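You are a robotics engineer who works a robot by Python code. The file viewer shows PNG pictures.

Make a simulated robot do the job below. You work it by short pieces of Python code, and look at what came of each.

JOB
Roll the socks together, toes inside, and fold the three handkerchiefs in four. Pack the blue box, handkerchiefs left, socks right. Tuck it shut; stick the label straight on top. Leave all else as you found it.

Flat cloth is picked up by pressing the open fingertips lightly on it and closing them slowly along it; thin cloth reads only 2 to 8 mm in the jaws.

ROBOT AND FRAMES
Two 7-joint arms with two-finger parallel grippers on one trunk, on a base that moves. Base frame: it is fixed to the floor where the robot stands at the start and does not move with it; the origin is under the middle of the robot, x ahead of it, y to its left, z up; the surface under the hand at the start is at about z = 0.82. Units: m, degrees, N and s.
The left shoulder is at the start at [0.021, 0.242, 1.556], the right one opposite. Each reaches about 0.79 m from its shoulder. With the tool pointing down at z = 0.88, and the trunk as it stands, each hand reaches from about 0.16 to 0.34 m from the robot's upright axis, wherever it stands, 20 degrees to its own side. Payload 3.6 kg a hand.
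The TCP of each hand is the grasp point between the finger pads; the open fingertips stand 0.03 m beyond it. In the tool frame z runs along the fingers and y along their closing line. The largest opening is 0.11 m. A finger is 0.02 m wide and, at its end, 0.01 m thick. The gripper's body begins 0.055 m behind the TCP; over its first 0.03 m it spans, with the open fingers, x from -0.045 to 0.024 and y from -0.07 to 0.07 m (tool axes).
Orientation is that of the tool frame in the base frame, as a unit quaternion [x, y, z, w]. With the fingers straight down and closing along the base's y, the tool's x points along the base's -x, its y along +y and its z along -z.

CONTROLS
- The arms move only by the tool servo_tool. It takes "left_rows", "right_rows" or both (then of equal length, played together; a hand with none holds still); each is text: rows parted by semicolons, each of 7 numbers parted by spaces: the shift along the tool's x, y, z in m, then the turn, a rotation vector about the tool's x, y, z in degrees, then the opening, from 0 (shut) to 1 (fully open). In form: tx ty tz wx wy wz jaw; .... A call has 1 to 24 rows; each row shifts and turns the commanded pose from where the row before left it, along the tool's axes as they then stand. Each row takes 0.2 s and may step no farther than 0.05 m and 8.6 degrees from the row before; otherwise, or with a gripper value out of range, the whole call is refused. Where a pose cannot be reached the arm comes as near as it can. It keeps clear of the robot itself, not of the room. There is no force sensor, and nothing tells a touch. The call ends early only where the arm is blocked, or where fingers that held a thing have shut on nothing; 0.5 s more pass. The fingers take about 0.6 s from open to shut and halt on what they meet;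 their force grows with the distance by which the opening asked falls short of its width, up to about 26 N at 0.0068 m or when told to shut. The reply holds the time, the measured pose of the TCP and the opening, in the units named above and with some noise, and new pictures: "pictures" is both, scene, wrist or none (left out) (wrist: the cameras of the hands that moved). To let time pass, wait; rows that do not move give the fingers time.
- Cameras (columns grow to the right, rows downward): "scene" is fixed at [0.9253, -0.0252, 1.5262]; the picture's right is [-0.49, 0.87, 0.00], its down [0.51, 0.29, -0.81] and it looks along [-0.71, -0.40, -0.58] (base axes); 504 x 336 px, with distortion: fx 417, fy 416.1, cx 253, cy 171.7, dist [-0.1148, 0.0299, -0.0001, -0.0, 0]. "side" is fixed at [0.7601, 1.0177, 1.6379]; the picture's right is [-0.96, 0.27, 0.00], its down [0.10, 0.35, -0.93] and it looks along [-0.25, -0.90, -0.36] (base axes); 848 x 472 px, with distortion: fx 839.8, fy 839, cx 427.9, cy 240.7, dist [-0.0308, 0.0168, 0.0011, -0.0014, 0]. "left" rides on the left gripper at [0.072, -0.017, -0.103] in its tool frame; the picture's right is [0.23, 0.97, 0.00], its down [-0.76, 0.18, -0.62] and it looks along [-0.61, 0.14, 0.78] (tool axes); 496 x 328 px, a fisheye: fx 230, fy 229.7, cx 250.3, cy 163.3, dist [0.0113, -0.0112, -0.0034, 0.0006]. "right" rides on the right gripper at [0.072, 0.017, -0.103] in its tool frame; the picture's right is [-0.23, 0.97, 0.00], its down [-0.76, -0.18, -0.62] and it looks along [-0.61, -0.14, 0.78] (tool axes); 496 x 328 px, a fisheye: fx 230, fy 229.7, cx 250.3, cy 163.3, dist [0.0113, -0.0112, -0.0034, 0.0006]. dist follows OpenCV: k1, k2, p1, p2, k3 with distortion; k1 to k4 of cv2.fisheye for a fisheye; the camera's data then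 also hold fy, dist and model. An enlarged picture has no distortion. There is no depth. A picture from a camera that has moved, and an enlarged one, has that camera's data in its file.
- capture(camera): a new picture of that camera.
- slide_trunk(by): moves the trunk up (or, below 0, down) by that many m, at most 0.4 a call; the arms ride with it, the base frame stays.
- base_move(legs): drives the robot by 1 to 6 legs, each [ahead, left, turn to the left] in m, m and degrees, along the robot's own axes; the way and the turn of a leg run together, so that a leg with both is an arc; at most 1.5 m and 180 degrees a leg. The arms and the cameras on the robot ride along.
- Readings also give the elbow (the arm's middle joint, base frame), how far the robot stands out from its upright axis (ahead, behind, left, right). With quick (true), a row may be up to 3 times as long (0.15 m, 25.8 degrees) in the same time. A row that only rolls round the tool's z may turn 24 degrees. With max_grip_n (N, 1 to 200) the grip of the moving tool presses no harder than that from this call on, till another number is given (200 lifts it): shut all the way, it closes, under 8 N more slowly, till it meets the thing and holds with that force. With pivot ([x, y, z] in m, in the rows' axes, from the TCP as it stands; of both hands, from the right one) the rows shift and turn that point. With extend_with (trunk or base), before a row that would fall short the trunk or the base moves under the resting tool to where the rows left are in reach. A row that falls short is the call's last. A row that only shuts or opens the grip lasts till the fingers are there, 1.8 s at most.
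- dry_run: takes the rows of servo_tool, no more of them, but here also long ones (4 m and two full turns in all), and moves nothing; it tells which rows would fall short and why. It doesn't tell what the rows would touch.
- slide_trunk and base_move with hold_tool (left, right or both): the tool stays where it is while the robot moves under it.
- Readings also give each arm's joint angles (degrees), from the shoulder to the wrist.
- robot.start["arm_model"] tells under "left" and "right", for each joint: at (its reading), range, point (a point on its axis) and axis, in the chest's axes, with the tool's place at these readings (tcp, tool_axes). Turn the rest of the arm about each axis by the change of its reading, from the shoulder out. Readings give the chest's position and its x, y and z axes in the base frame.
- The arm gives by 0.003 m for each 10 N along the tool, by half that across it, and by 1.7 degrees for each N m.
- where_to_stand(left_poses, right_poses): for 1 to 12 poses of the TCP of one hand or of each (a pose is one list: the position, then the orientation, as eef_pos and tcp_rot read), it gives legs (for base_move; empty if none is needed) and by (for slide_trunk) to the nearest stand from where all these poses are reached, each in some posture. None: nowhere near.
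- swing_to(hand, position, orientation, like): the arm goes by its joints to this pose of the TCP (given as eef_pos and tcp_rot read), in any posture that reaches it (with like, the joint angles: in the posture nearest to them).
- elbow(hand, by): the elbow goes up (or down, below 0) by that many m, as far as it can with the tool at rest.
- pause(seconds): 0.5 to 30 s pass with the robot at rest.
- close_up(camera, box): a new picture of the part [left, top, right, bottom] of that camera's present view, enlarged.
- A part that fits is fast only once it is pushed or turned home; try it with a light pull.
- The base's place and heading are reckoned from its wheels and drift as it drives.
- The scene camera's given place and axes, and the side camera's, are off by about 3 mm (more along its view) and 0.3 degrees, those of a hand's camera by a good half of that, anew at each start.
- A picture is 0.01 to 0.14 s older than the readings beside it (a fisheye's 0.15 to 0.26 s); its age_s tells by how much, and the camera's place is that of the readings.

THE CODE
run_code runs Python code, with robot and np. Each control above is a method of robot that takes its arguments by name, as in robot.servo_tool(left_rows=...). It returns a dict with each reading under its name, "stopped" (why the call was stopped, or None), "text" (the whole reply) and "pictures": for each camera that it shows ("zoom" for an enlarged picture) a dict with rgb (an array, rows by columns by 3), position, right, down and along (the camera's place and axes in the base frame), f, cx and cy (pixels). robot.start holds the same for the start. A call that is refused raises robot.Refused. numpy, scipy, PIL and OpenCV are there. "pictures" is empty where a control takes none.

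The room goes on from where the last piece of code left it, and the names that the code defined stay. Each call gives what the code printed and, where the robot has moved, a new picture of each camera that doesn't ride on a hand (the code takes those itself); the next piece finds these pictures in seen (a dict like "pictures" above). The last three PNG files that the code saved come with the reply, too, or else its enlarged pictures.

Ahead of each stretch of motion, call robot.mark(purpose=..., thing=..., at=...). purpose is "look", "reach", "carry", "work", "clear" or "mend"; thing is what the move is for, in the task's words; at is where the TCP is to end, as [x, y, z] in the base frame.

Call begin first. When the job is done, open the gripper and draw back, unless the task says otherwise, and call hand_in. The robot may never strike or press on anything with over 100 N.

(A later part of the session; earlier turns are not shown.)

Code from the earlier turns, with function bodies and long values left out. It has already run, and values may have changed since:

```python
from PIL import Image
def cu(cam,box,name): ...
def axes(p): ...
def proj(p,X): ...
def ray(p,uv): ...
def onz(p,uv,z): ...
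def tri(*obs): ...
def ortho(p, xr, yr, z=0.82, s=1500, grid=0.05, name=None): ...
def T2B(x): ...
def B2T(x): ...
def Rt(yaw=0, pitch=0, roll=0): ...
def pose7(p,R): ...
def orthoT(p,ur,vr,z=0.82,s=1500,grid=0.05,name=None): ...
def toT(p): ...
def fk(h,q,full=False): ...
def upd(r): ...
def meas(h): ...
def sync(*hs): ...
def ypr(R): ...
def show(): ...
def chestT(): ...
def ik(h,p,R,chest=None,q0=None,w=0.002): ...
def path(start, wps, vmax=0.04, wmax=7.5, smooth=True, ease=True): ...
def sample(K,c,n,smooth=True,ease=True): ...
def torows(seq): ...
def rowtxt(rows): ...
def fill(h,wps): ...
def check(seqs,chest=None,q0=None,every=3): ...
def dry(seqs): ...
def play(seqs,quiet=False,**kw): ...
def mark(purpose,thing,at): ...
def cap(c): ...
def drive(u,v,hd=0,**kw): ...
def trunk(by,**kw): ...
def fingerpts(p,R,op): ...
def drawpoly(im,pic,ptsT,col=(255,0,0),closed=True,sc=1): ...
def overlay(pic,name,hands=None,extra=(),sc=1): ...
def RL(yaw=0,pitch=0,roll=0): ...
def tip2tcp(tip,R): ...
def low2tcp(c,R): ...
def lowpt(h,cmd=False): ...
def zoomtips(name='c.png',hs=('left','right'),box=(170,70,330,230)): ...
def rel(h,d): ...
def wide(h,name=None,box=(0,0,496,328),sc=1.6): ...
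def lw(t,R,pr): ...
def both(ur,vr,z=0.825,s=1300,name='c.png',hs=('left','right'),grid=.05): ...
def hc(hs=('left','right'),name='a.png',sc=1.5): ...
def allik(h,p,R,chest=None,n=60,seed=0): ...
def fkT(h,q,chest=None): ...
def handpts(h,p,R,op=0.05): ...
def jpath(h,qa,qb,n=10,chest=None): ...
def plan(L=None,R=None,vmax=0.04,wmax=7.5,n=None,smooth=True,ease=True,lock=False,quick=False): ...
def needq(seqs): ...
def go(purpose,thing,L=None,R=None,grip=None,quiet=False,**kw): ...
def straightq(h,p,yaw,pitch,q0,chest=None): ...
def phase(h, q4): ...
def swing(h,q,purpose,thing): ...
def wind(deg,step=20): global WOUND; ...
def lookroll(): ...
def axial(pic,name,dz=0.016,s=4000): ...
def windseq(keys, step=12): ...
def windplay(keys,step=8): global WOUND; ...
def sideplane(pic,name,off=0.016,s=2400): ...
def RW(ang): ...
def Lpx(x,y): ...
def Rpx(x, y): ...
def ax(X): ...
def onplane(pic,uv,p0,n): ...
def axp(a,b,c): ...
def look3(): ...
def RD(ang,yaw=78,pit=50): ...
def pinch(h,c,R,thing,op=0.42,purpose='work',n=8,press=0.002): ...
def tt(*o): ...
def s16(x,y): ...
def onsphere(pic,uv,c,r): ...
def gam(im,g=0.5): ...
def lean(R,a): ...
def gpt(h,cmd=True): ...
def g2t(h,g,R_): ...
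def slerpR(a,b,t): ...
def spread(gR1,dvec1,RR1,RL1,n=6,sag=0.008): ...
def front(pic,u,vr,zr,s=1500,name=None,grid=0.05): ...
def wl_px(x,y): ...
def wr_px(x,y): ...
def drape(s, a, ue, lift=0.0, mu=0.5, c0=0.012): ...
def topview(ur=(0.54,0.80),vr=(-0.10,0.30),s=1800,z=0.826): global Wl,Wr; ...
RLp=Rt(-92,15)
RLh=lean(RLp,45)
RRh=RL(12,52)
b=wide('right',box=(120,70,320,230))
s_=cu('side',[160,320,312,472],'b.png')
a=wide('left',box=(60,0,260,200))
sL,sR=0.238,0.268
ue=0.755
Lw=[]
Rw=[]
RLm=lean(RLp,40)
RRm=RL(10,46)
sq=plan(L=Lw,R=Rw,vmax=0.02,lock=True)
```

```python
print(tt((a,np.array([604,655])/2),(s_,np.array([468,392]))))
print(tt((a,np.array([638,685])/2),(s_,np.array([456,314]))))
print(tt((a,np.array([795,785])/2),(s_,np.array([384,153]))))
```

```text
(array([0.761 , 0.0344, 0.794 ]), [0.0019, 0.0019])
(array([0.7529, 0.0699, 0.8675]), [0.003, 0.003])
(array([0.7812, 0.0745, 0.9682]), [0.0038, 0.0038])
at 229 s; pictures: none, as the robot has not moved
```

```python
for vv in (0.08,0.095,0.11):
    P1=[onplane(s_,np.array(p),[0,vv,0],np.array([0,1.,0])) for p in ((384,153),(456,314),(468,392))]
    P2=[onplane(a,np.array(p)/2,[0,vv,0],np.array([0,1.,0])) for p in ((795,785),(638,685),(604,655))]
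    print(vv,np.round(P1,3).tolist(),np.round(P2,3).tolist(),np.linalg.norm(np.diff(P1,axis=0),axis=1),np.linalg.norm(np.diff(P2,axis=0),axis=1))
```

```text
0.08 [[0.776, 0.08, 0.969], [0.746, 0.08, 0.875], [0.744, 0.08, 0.827]] [[0.782, 0.08, 0.974], [0.753, 0.08, 0.878], [0.749, 0.08, 0.849]] [0.0988 0.048 ] [0.101  0.0288]
0.095 [[0.771, 0.095, 0.978], [0.741, 0.095, 0.885], [0.739, 0.095, 0.838]] [[0.775, 0.095, 0.985], [0.748, 0.095, 0.894], [0.744, 0.095, 0.868]] [0.0974 0.0474] [0.0948 0.027 ]
0.11 [[0.765, 0.11, 0.987], [0.736, 0.11, 0.895], [0.734, 0.11, 0.848]] [[0.768, 0.11, 0.996], [0.743, 0.11, 0.911], [0.739, 0.11, 0.886]] [0.0961 0.0467] [0.0886 0.0252]
at 229 s; pictures: none, as the robot has not moved
```

```python
ue=0.757
Lw=[];Rw=[]
RLm=lean(RLp,18);RRm=RL(8,28)
for t,aa in zip([0.05,0.3,0.55,0.8,1.0],[0.0,0.02,0.045,0.07,0.092]):
    dl=drape(sL,aa,ue,0.002);dr=drape(sR,aa,ue,0.002)
    if aa==0: dl[0]-=0.014;dr[0]-=0.014
    Ra=slerpR(RLh,RLm,t);Rb=slerpR(RRh,RRm,t)
    Lw.append((g2t('left',[dl[0]+0.004,0.228,dl[1]],Ra),Ra));Rw.append((g2t('right',[dr[0]+0.004,0.004,dr[1]],Rb),Rb))
sq=plan(L=Lw,R=Rw,vmax=0.02,lock=True);print(len(sq['left']));qq=check(sq,every=7)
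go('mend','green handkerchief',L=Lw,R=Rw,vmax=0.02,lock=True)
topview((0.52,0.82),(-0.12,0.32),1600,0.826)
s_=cu('side',[160,300,400,472],'c.png')
```

```text
15
left 0 [0.738 0.227 1.102] [  70.   35.  -48.  111.   77. -101.  -10.] 0.0 [0.47 0.49 1.1 ]
left 7 [0.642 0.227 1.037] [  62.   42.  -52.  128.   83. -107.    6.] 0.0 [0.44 0.52 1.08]
left 14 [0.563 0.227 0.955] [  54.   46.  -58.  132.   89. -107.   13.] 0.0001 [0.41 0.54 1.05]
left worst 0.0001
right 0 [0.742 0.    1.136] [100.  33. -84. 109.  73. -88. -86.] 0.0 [ 0.5  -0.3   1.22]
right 7 [0.642 0.001 1.069] [  98.   36.  -90.  127.   80. -101.  -66.] 0.0 [ 0.49 -0.31  1.21]
right 14 [0.557 0.003 0.984] [  94.   32.  -98.  134.   86. -106.  -50.] 0.0001 [ 0.5  -0.3   1.18]
right worst 0.0001
t 232.5 stopped None base [0.1557 0.087 ] -0.5 chest z 1.2065
  left [0.5628 0.2264 0.9546] [-42.3  23.   52. ] open 0.0021 err mm [-0.6 -0.6 -0.3] 0.3 q [54.1, 46.1, -57.8, 132.4, 88.5, -106.2, 12.5] elb [0.41 0.54 1.05]
  right [0.5567 0.0033 0.9827] [   7.8   28.4 -179.9] open 0.0015 err mm [-0.1  0.2 -1.3] 0.5 q [93.4, 32.0, -98.2, 134.2, 85.7, -106.5, -49.6] elb [ 0.5  -0.29  1.18]
at 232 s; pictures: scene, side, b.png, a.png, c.png
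```

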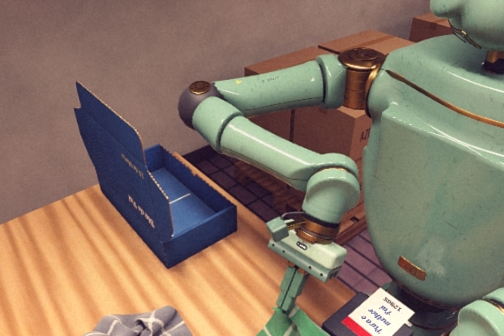

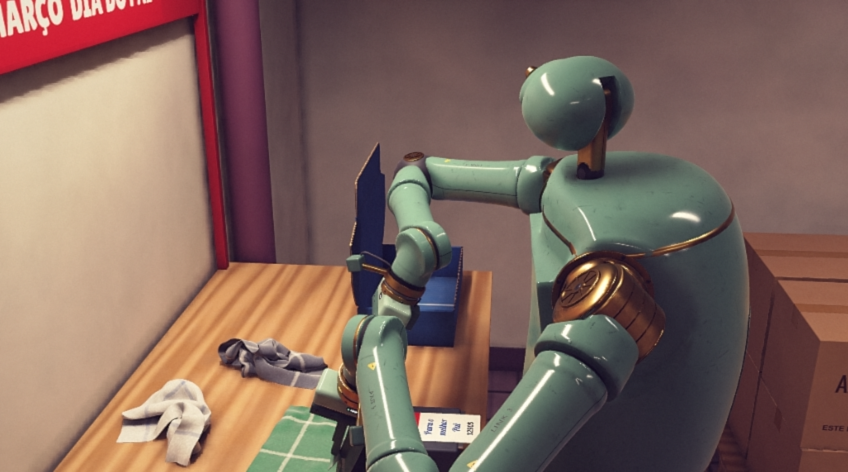

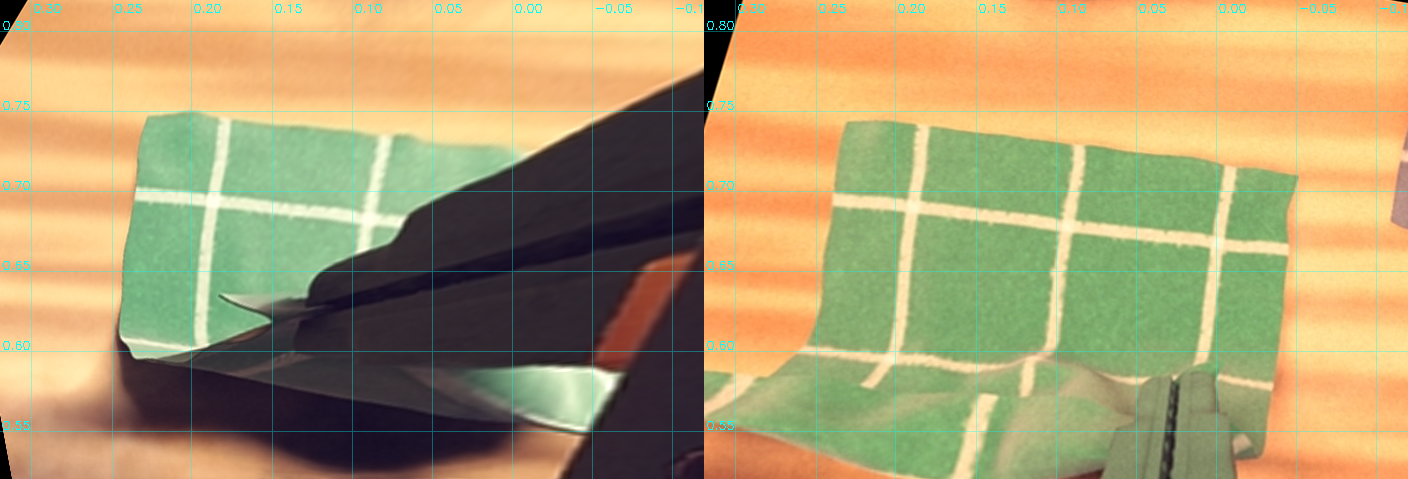

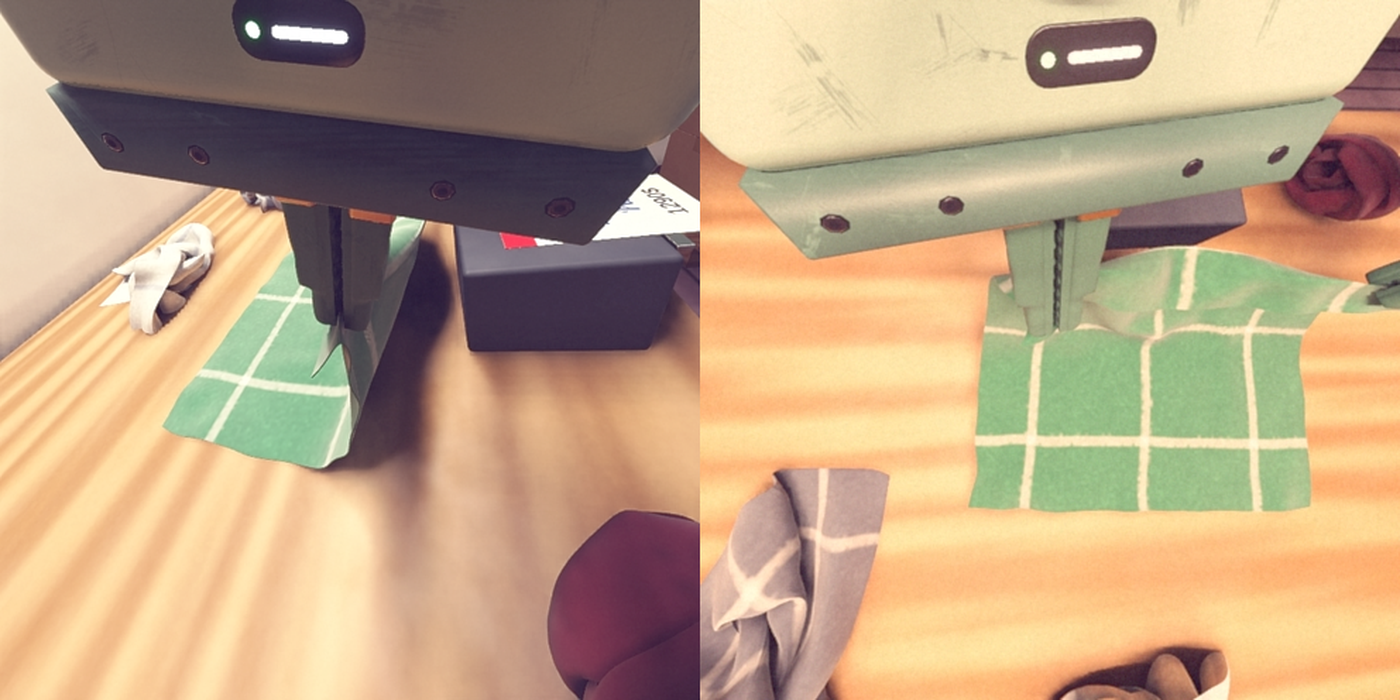

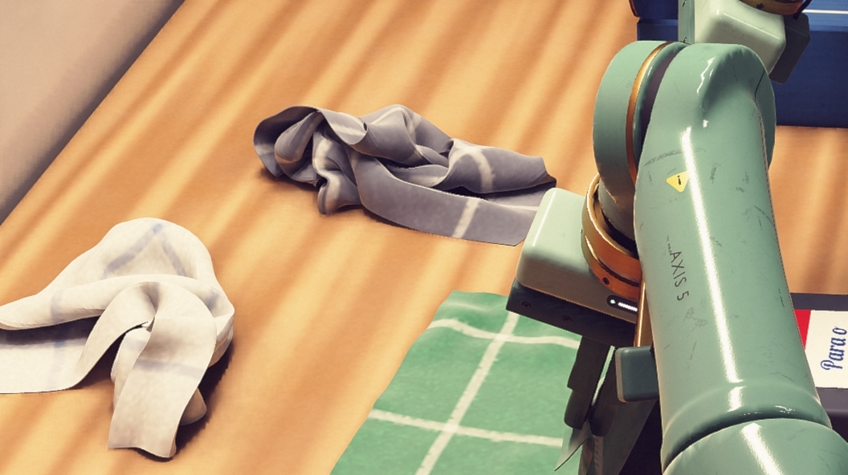

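```python
RLf=Rt(-99,15);RRf=RL(-1,10)
Lp=[(0.602,0.227,0.914),(0.655,0.221,0.887),(0.685,0.2175,0.855),(0.691,0.2167,0.842)]
Rp=[(0.585,0.006,0.940),(0.650,0.001,0.904),(0.686,-0.003,0.858),(0.693,-0.004,0.840)]
Lw=[];Rw=[]
for t,l,r in zip([0.25,0.6,0.9,1.0],Lp,Rp):
    Ra=slerpR(RLm,lean(RLf,12),t);Rb=slerpR(RRm,RL(-1,16),t)
    Lw.append((g2t('left',l,Ra),Ra));Rw.append((g2t('right',r,Rb),Rb))
go('work','green handkerchief',L=Lw,R=Rw,vmax=0.018,lock=True)
topview((0.52,0.82),(-0.12,0.32),1600,0.828)
```

```text
t 235.8 stopped None base [0.1557 0.087 ] -0.5 chest z 1.2062
  left [0.6832 0.2156 0.8724] [-57.8  17.5  42.6] open 0.0021 err mm [-1.2 -0.2 -0.2] 0.2 q [55.1, 30.1, -56.2, 92.7, 86.8, -98.0, -21.4] elb [0.45 0.47 1.03]
  right [ 0.6936 -0.0049  0.8706] [ -1.1  16.3 179.9] open 0.0015 err mm [ 0.2 -0.9 -0.7] 0.3 q [80.6, 23.8, -94.2, 89.5, 84.2, -87.5, -82.2] elb [ 0.51 -0.25  1.12]
at 236 s; pictures: scene, side, b.png, a.png
```

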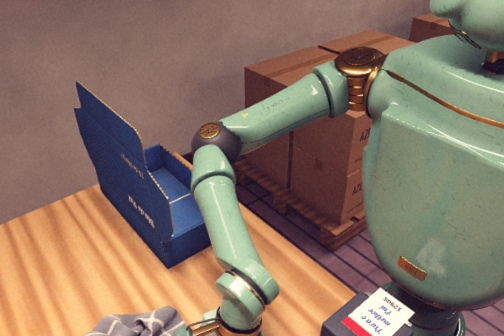

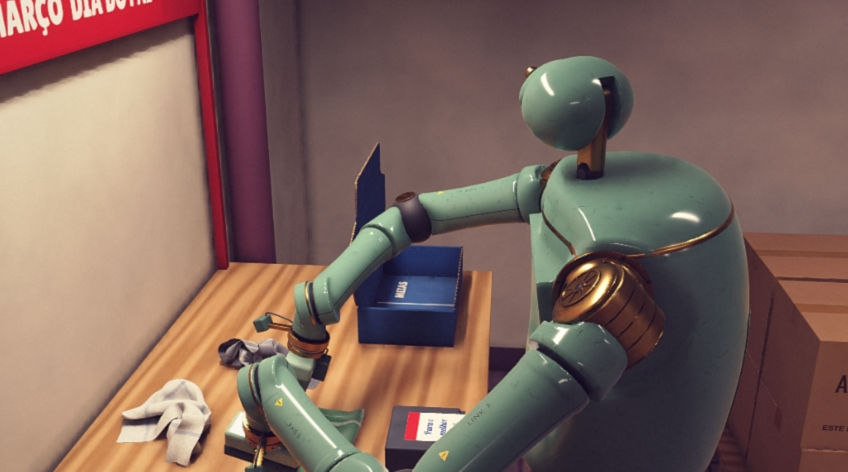

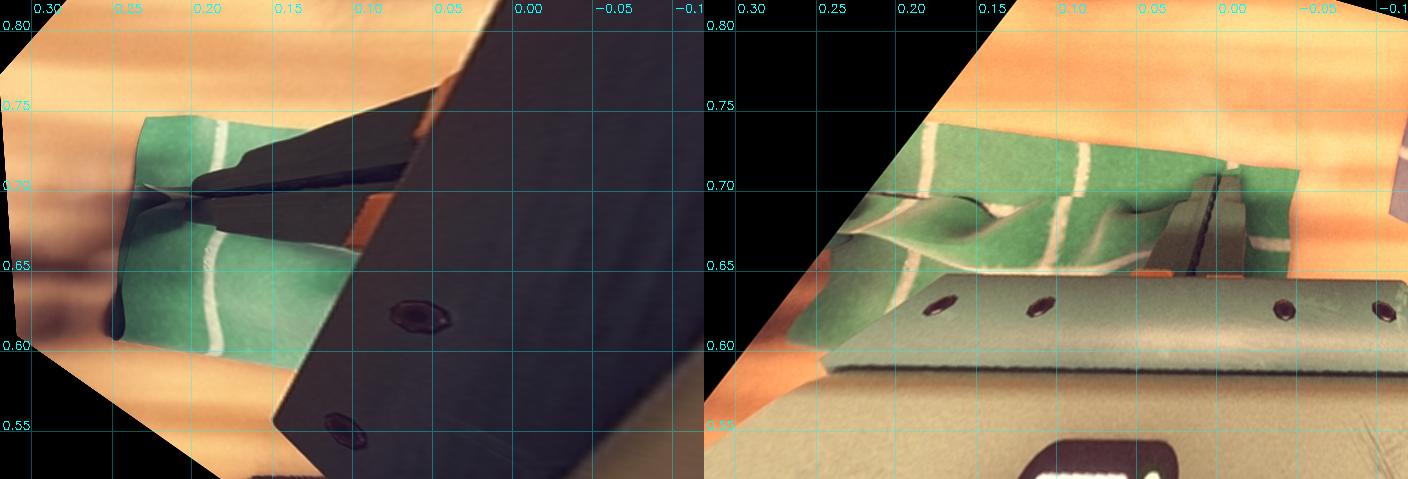

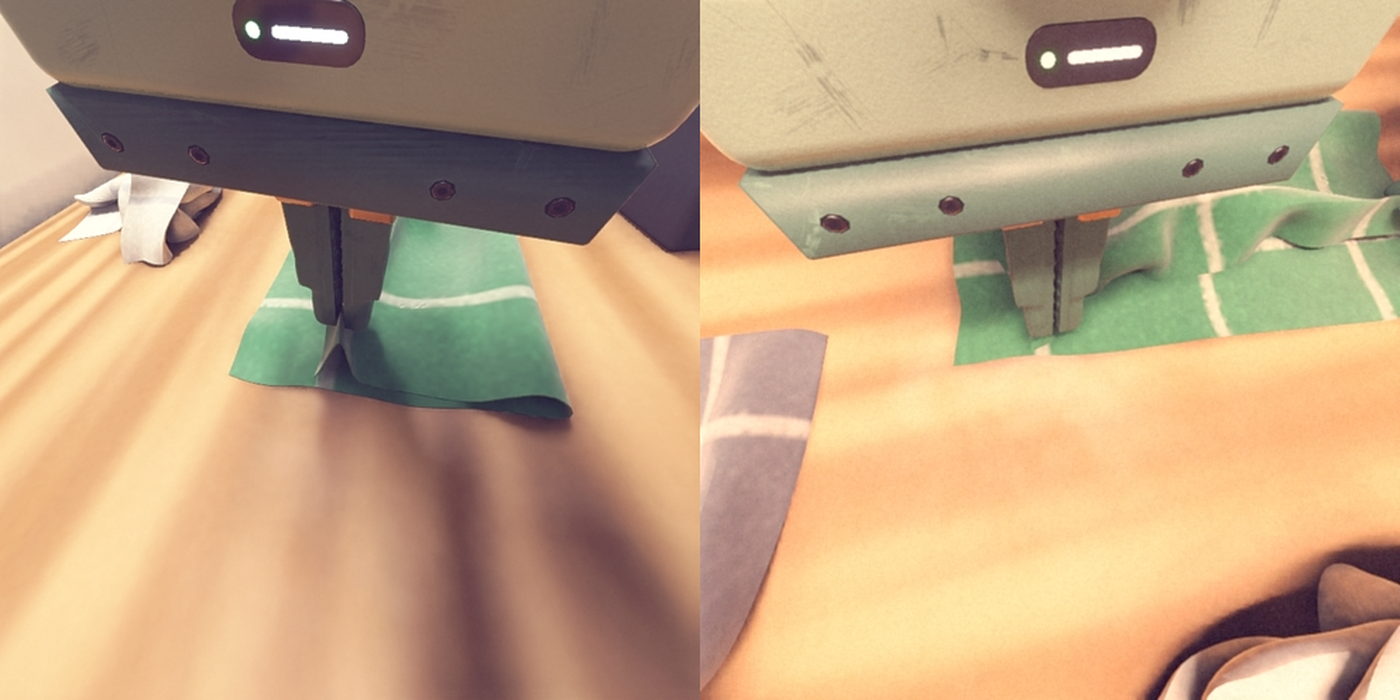

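```python
a=wide('left',box=(170,50,340,220));b=wide('right',box=(120,50,330,220))
Image.fromarray(np.hstack([gam(a['rgb'][::-1,::-1],.7),gam(b['rgb'][::-1,::-1],.9)])).resize((1600,800),Image.LANCZOS).save('a.png')
s_=cu('side',[240,380,400,472],'c.png')
```

```text
at 236 s; pictures: a.png, c.png
```

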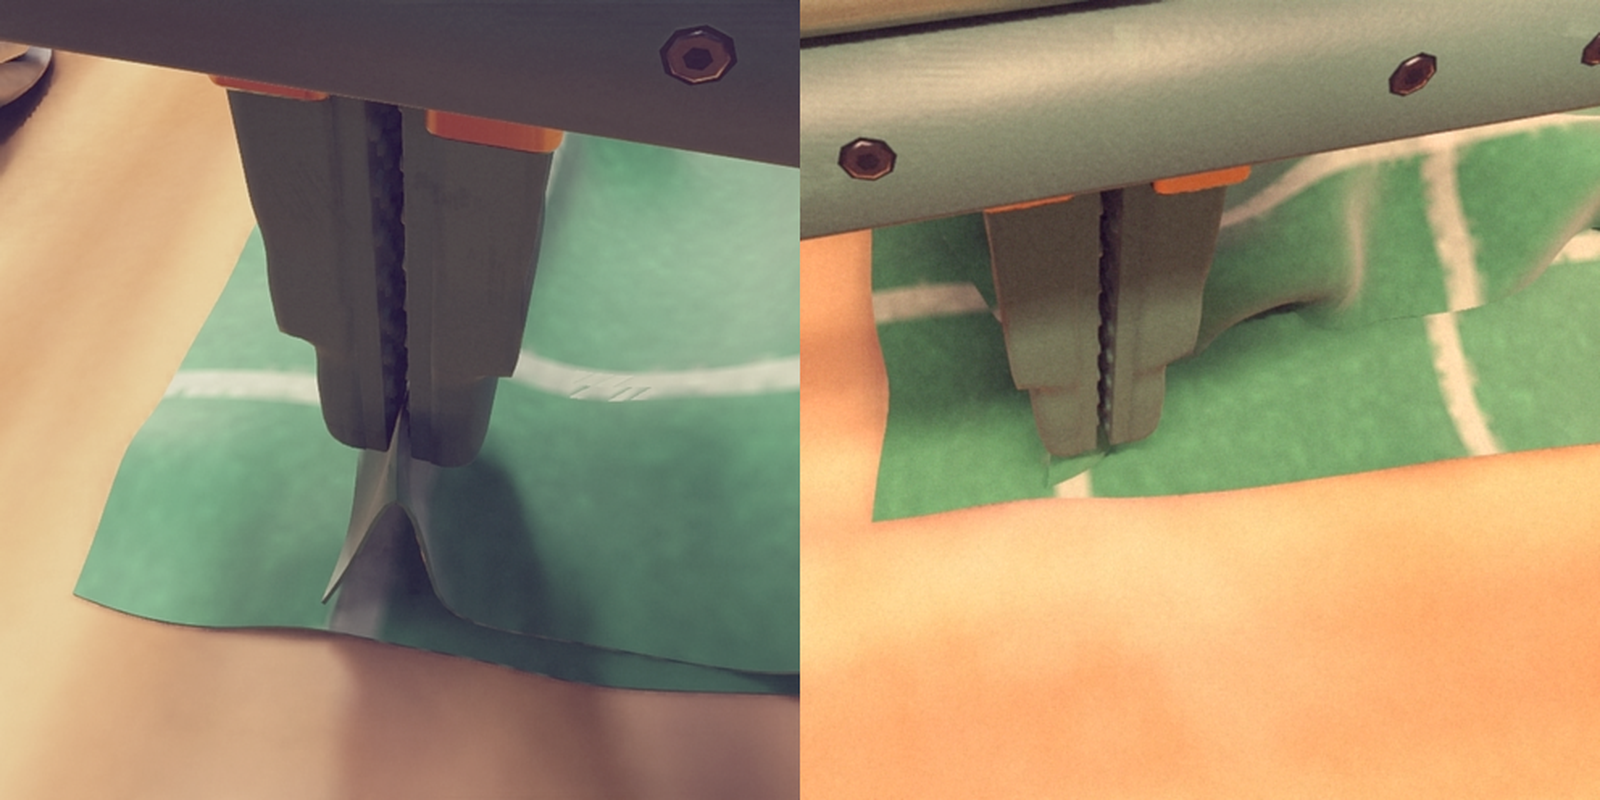

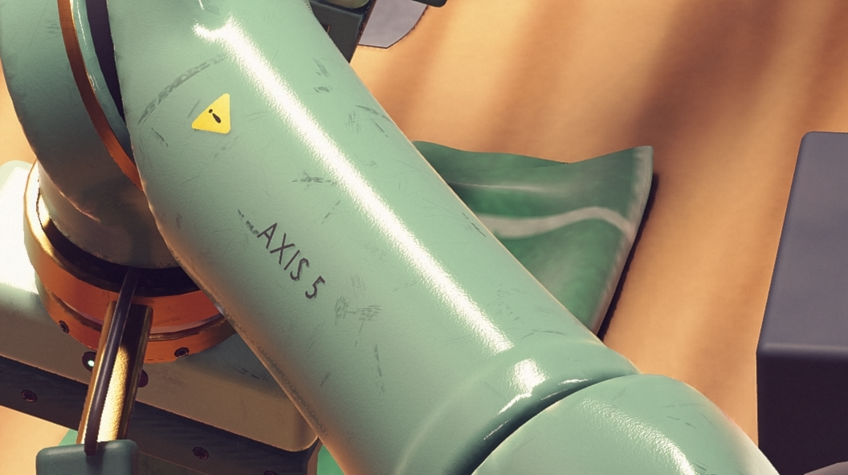

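```python
e1=np.array([0.992,-0.127,0]);e2=np.array([0.127,0.992,0])
gl=np.array([0.696,0.2195,0.8268]);gr=np.array([0.696,-0.010,0.8268])
Rq=RL(-4,8)
Lw=[(g2t('left',gl+[0.001,0,0.006],lean(RLf,7)),lean(RLf,7)),(g2t('left',gl,RLf),RLf)]
Rw=[(g2t('right',gr+[0.001,0,0.006],RL(-3,12)),RL(-3,12)),(g2t('right',gr,Rq),Rq)]
go('work','green handkerchief',L=Lw,R=Rw,vmax=0.008,wmax=5,lock=True)
a=wide('left',box=(170,50,340,220));b=wide('right',box=(120,50,330,220))
Image.fromarray(np.hstack([gam(a['rgb'][::-1,::-1],.7),gam(b['rgb'][::-1,::-1],.9)])).resize((1600,800),Image.LANCZOS).save('c.png')
topview((0.52,0.82),(-0.12,0.32),1600,0.828)
```

```text
t 237.1 stopped None base [0.1557 0.087 ] -0.5 chest z 1.2062
  left [0.6948 0.2185 0.8587] [-98.8  15.1   0.1] open 0.0021 err mm [-1.1 -0.1  0.6] 0.1 q [59.8, 24.8, -57.2, 76.7, 99.4, -104.6, -25.1] elb [0.47 0.44 1.04]
  right [ 0.7018 -0.0105  0.8587] [ -4.1   8.2 179.9] open 0.0015 err mm [ 1.1 -0.2  0.9] 0.2 q [80.1, 20.9, -92.7, 79.4, 94.0, -89.2, -87.9] elb [ 0.51 -0.24  1.11]
at 237 s; pictures: scene, side, c.png, b.png, a.png
```

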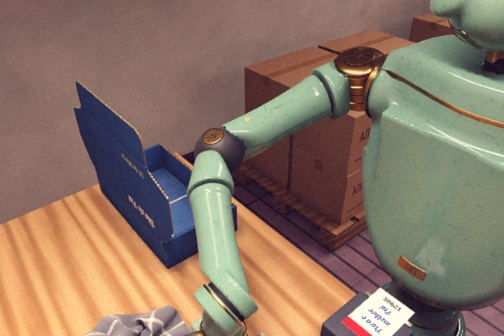

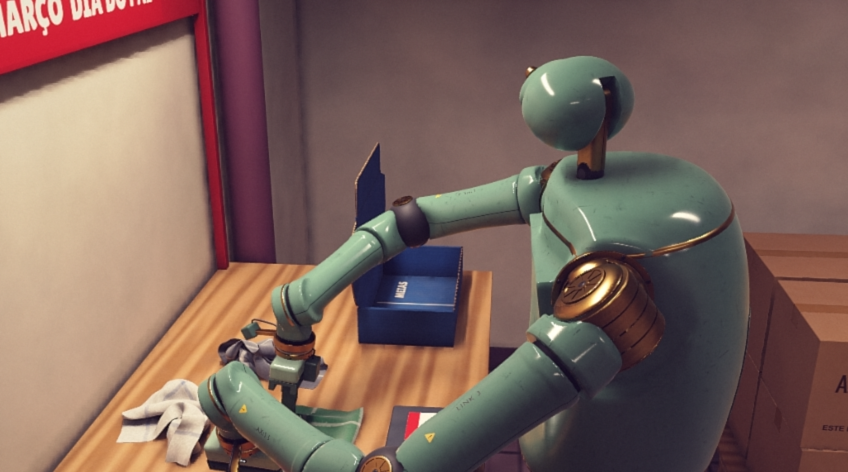

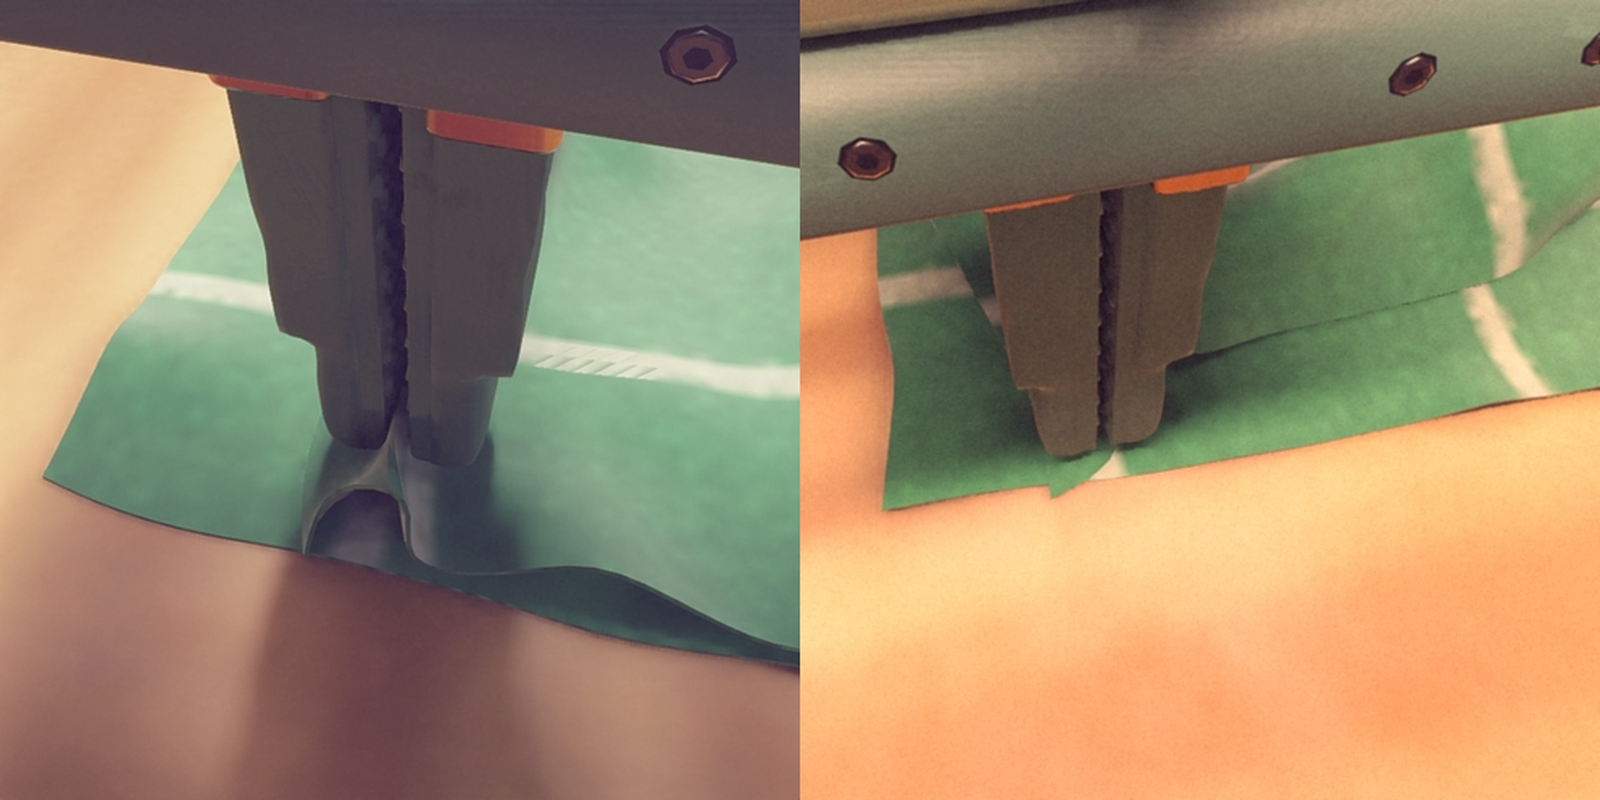

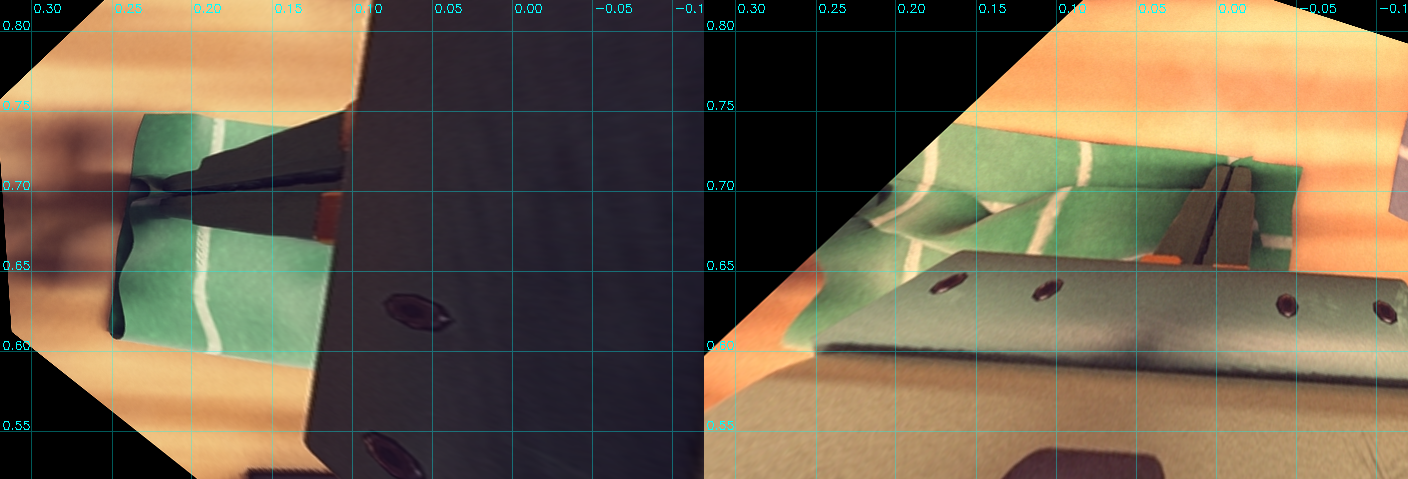

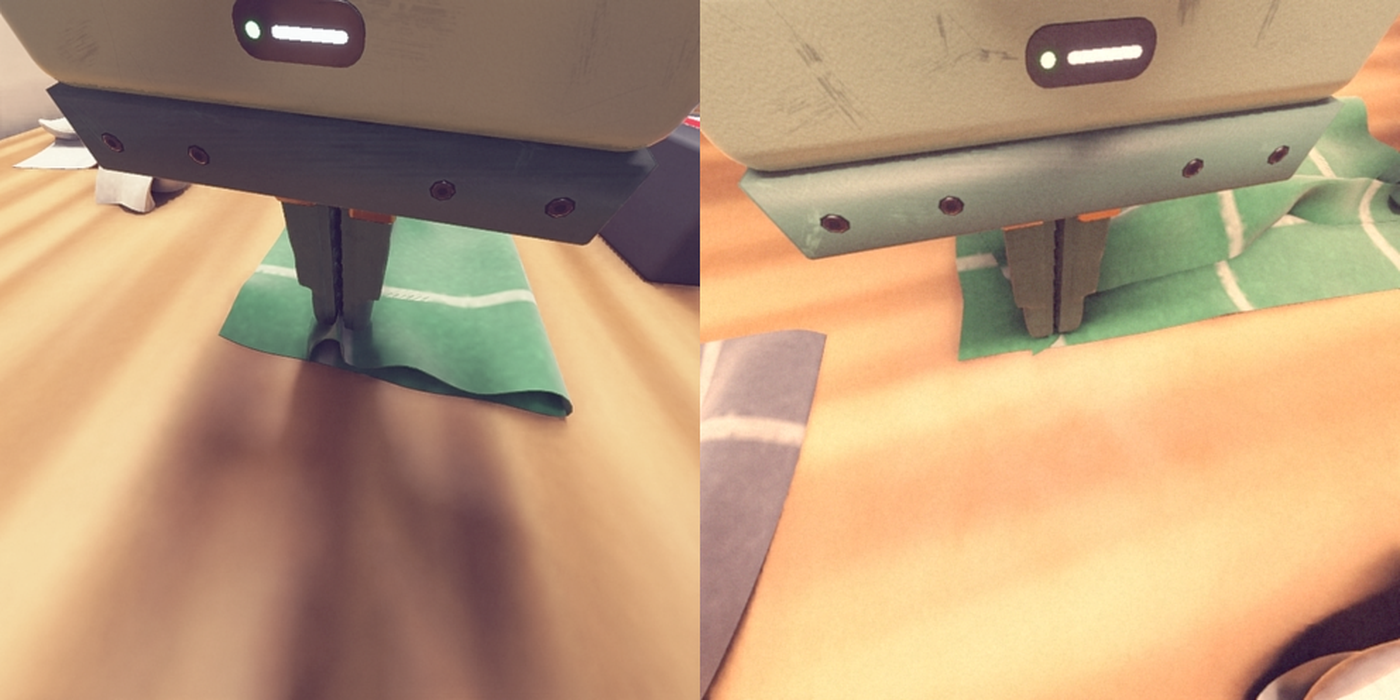

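```python
ts=[0.25,0.5,0.75,1.0]
go('work','green handkerchief',L=[(rel('left',e1*0.021*t+[0,0,-0.0003]),None,0.03+0.37*t) for t in ts],R=[(rel('right',-e2*0.016*t),None,0.03+0.29*t) for t in ts],n=8,ease=False)
a=wide('left',box=(170,50,340,220));b=wide('right',box=(120,50,330,220))
Image.fromarray(np.hstack([gam(a['rgb'][::-1,::-1],.7),gam(b['rgb'][::-1,::-1],.9)])).resize((1600,800),Image.LANCZOS).save('c.png')
topview((0.52,0.82),(-0.12,0.32),1600,0.828)
```

```text
t 238.9 stopped None base [0.1557 0.087 ] -0.5 chest z 1.2062
  left [0.7161 0.2164 0.858 ] [-99.9  14.9  -1. ] open 0.0441 err mm [-0.6  0.4  0.2] 0.3 q [62.0, 21.3, -56.8, 68.9, 99.1, -104.5, -29.0] elb [0.48 0.42 1.04]
  right [ 0.7003 -0.0269  0.8577] [  -3.6    8.  -179.7] open 0.0355 err mm [ 1.6 -0.7 -0.1] 0.1 q [79.8, 23.4, -92.5, 81.1, 93.9, -89.0, -88.9] elb [ 0.51 -0.25  1.11]
at 239 s; pictures: scene, side, c.png, b.png, a.png
```

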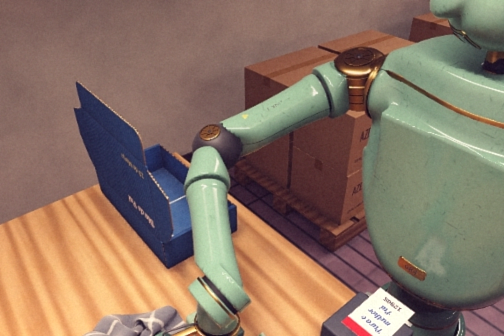

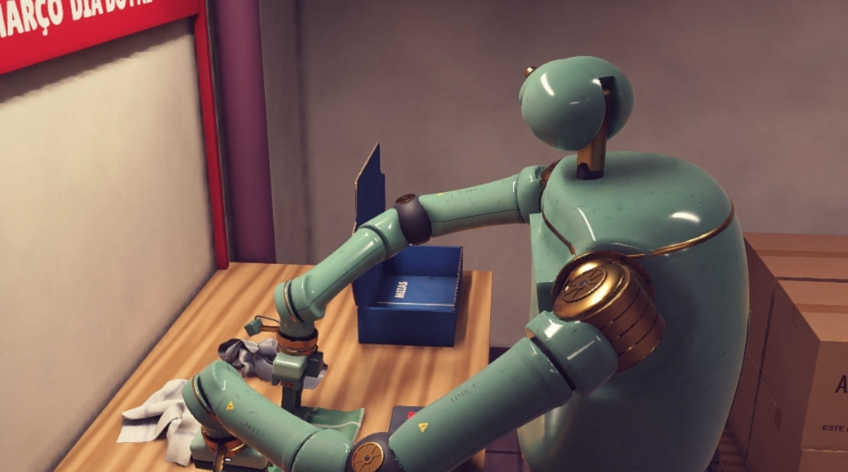

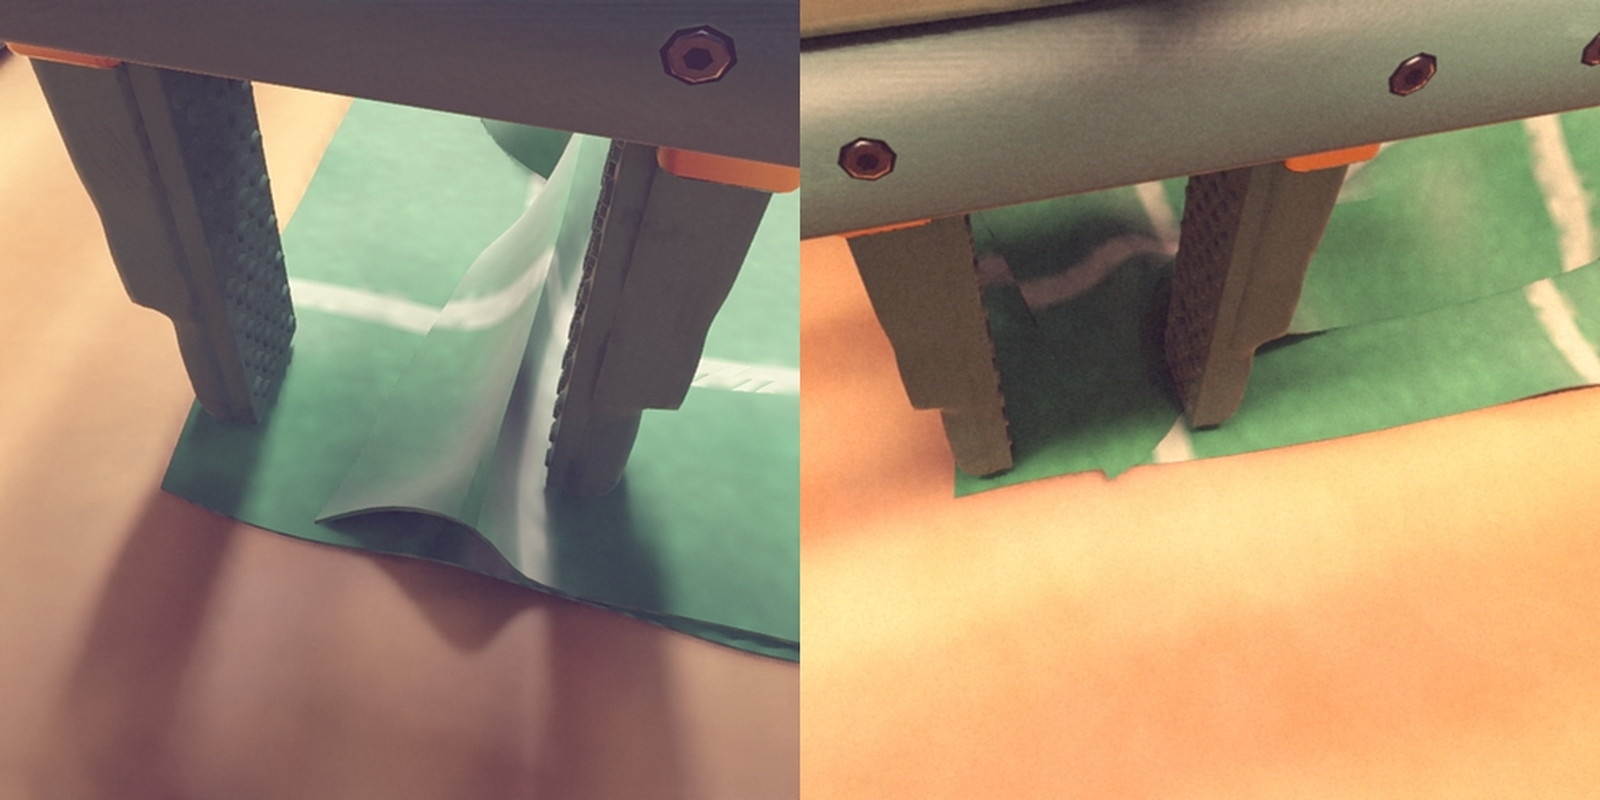

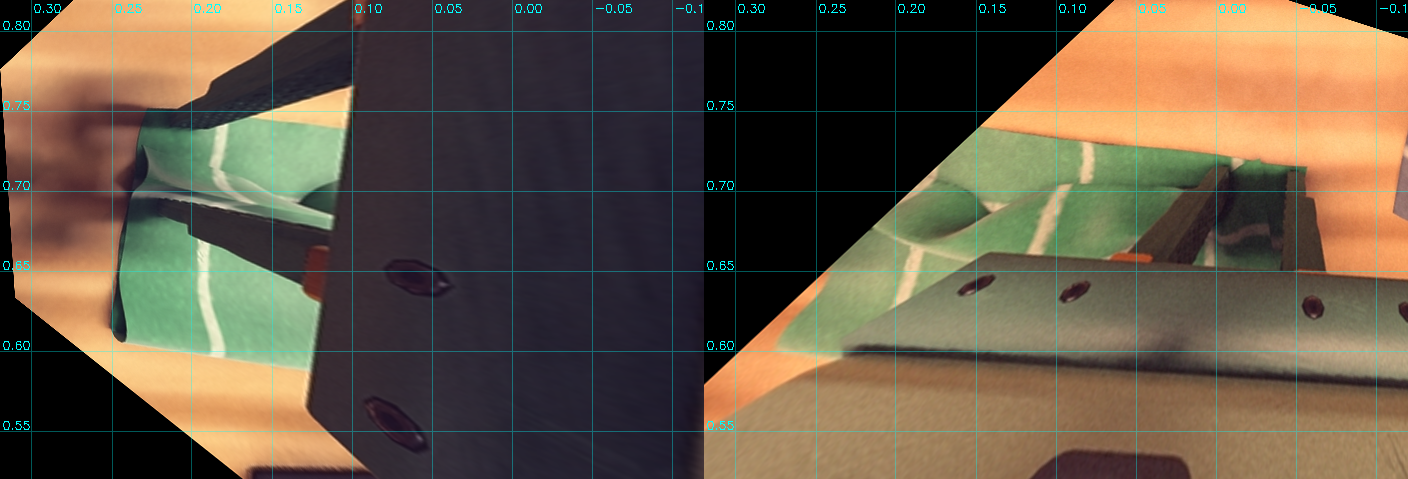

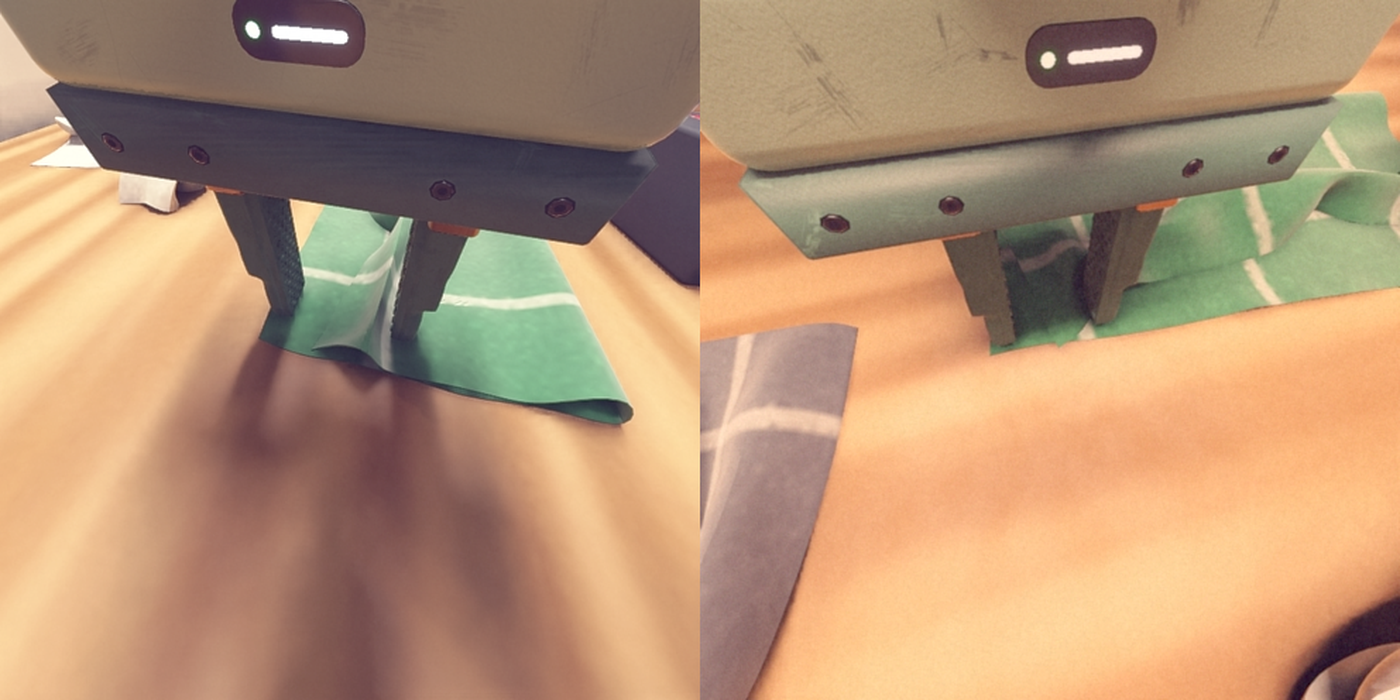

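```python
d=np.array([0.22,-0.975,0])
go('work','green handkerchief',
   L=[(rel('left',e1*0.006+[0,0,0.0018]),None,0.38),(rel('left',e1*0.028+[0,0,0.0018]),None,0.3),(rel('left',e1*0.046+[0,0,0.002]),None,0.25),(rel('left',e1*0.048+[0,-0.004,0.03]),None,0.25)],
   R=[(rel('right',d*0.005+[0,0,0.0015]),None,0.3),(rel('right',d*0.021+[0,0,0.0015]),None,0.25),(rel('right',d*0.036+[0,0,0.0017]),None,0.2),(rel('right',d*0.038+[0,0,0.03]),None,0.2)],vmax=0.009,lock=True)
topview((0.52,0.82),(-0.12,0.32),1600,0.828)
```

```text
t 241.3 stopped None base [0.1557 0.087 ] -0.5 chest z 1.2062
  left [0.7629 0.2057 0.8877] [-99.7  15.   -0.5] open 0.0272 err mm [-1.4 -0.1 -0.1] 0.2 q [69.9, 12.9, -54.9, 51.5, 99.7, -106.5, -35.8] elb [0.51 0.38 1.07]
  right [ 0.708  -0.0638  0.8871] [ -6.4   8.3 177.6] open 0.0225 err mm [ 1.  -0.5 -0.7] 0.5 q [82.5, 29.1, -91.0, 84.6, 97.2, -91.6, -91.0] elb [ 0.5  -0.28  1.13]
at 241 s; pictures: scene, side, b.png, a.png
```

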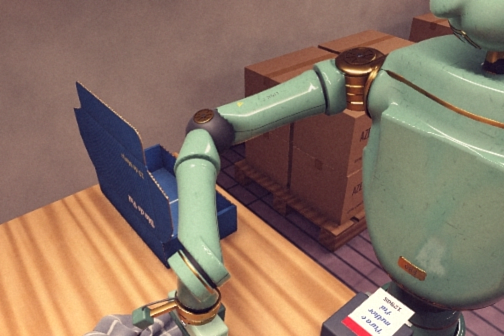

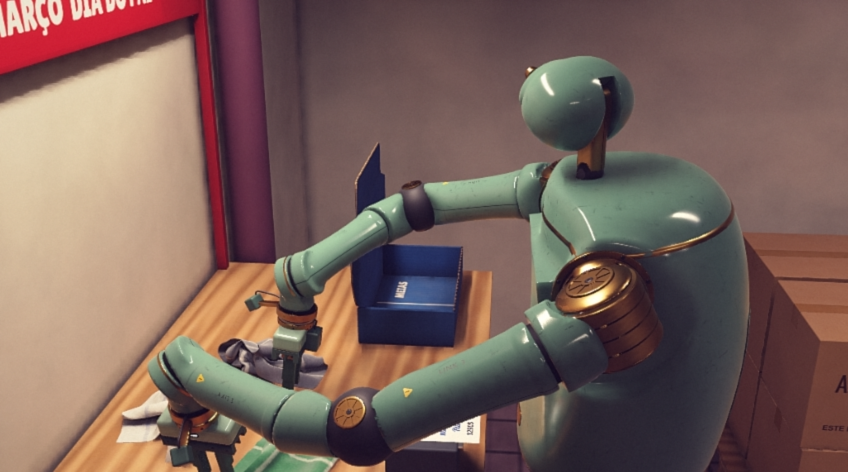

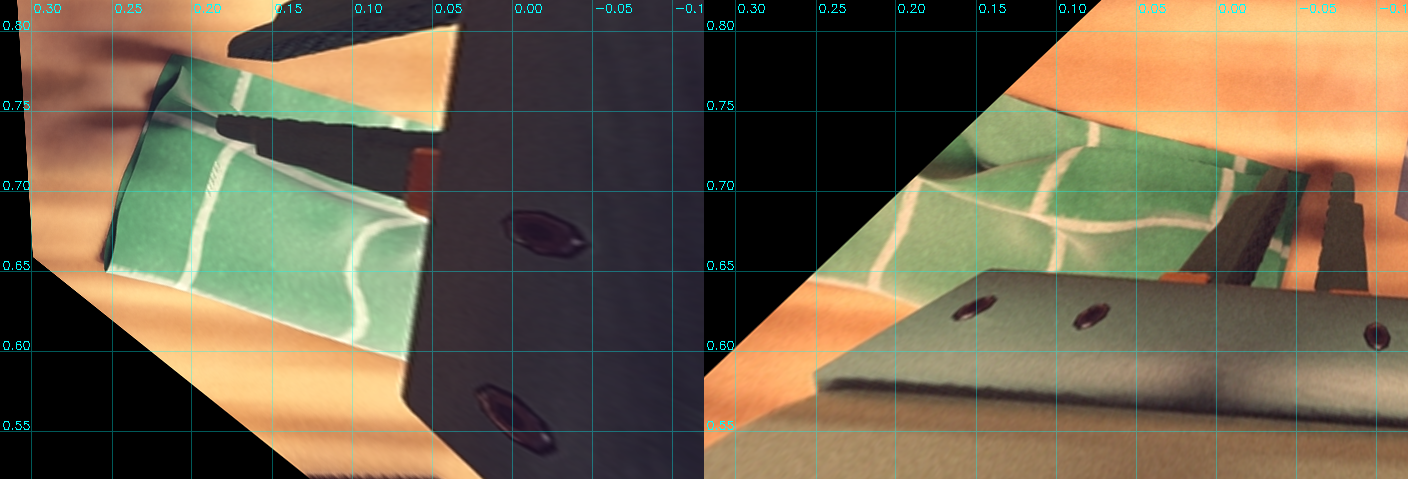

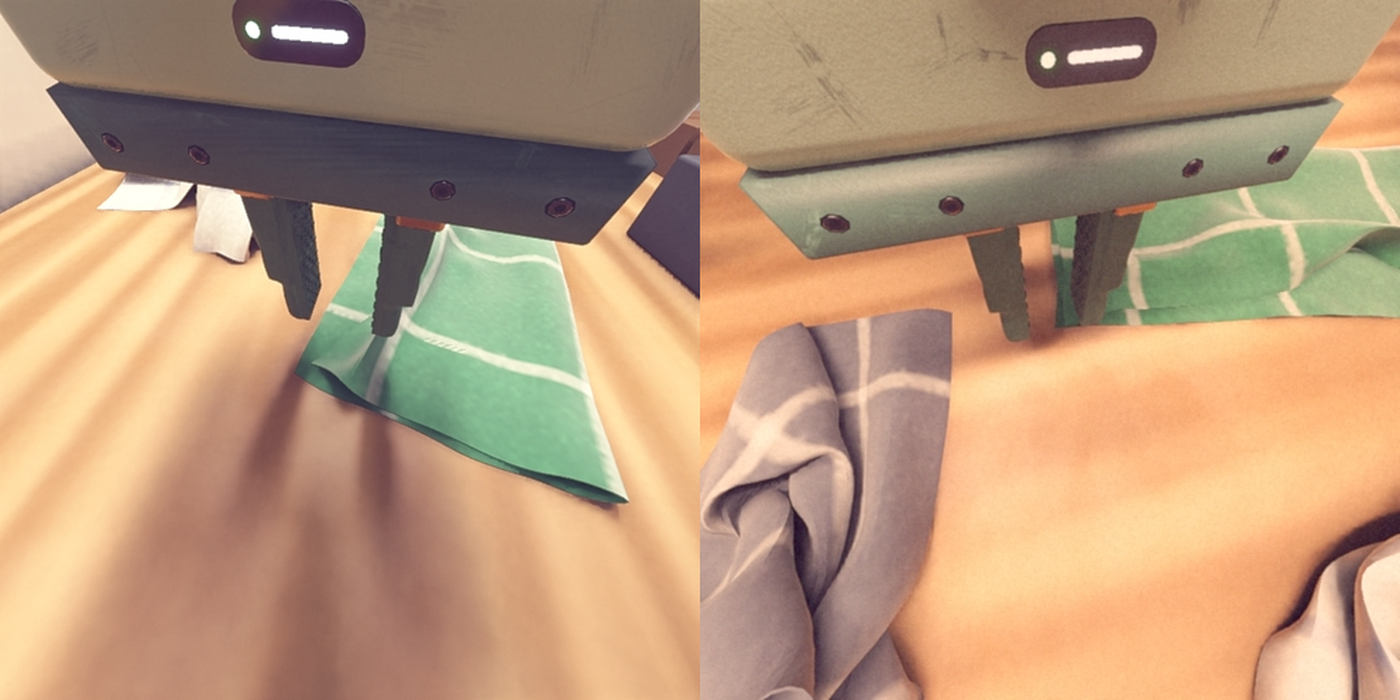

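```python
a=wide('left',box=(150,40,320,210));b=wide('right',box=(60,90,260,230))
Image.fromarray(np.hstack([gam(a['rgb'][::-1,::-1],.8),gam(b['rgb'][::-1,::-1],1.1)])).resize((1600,800),Image.LANCZOS).save('a.png')
s_=cu('side',[220,380,400,472],'c.png')
sc_=cu('scene',[200,260,330,336],'b.png')
```

```text
at 241 s; pictures: a.png, c.png, b.png
```

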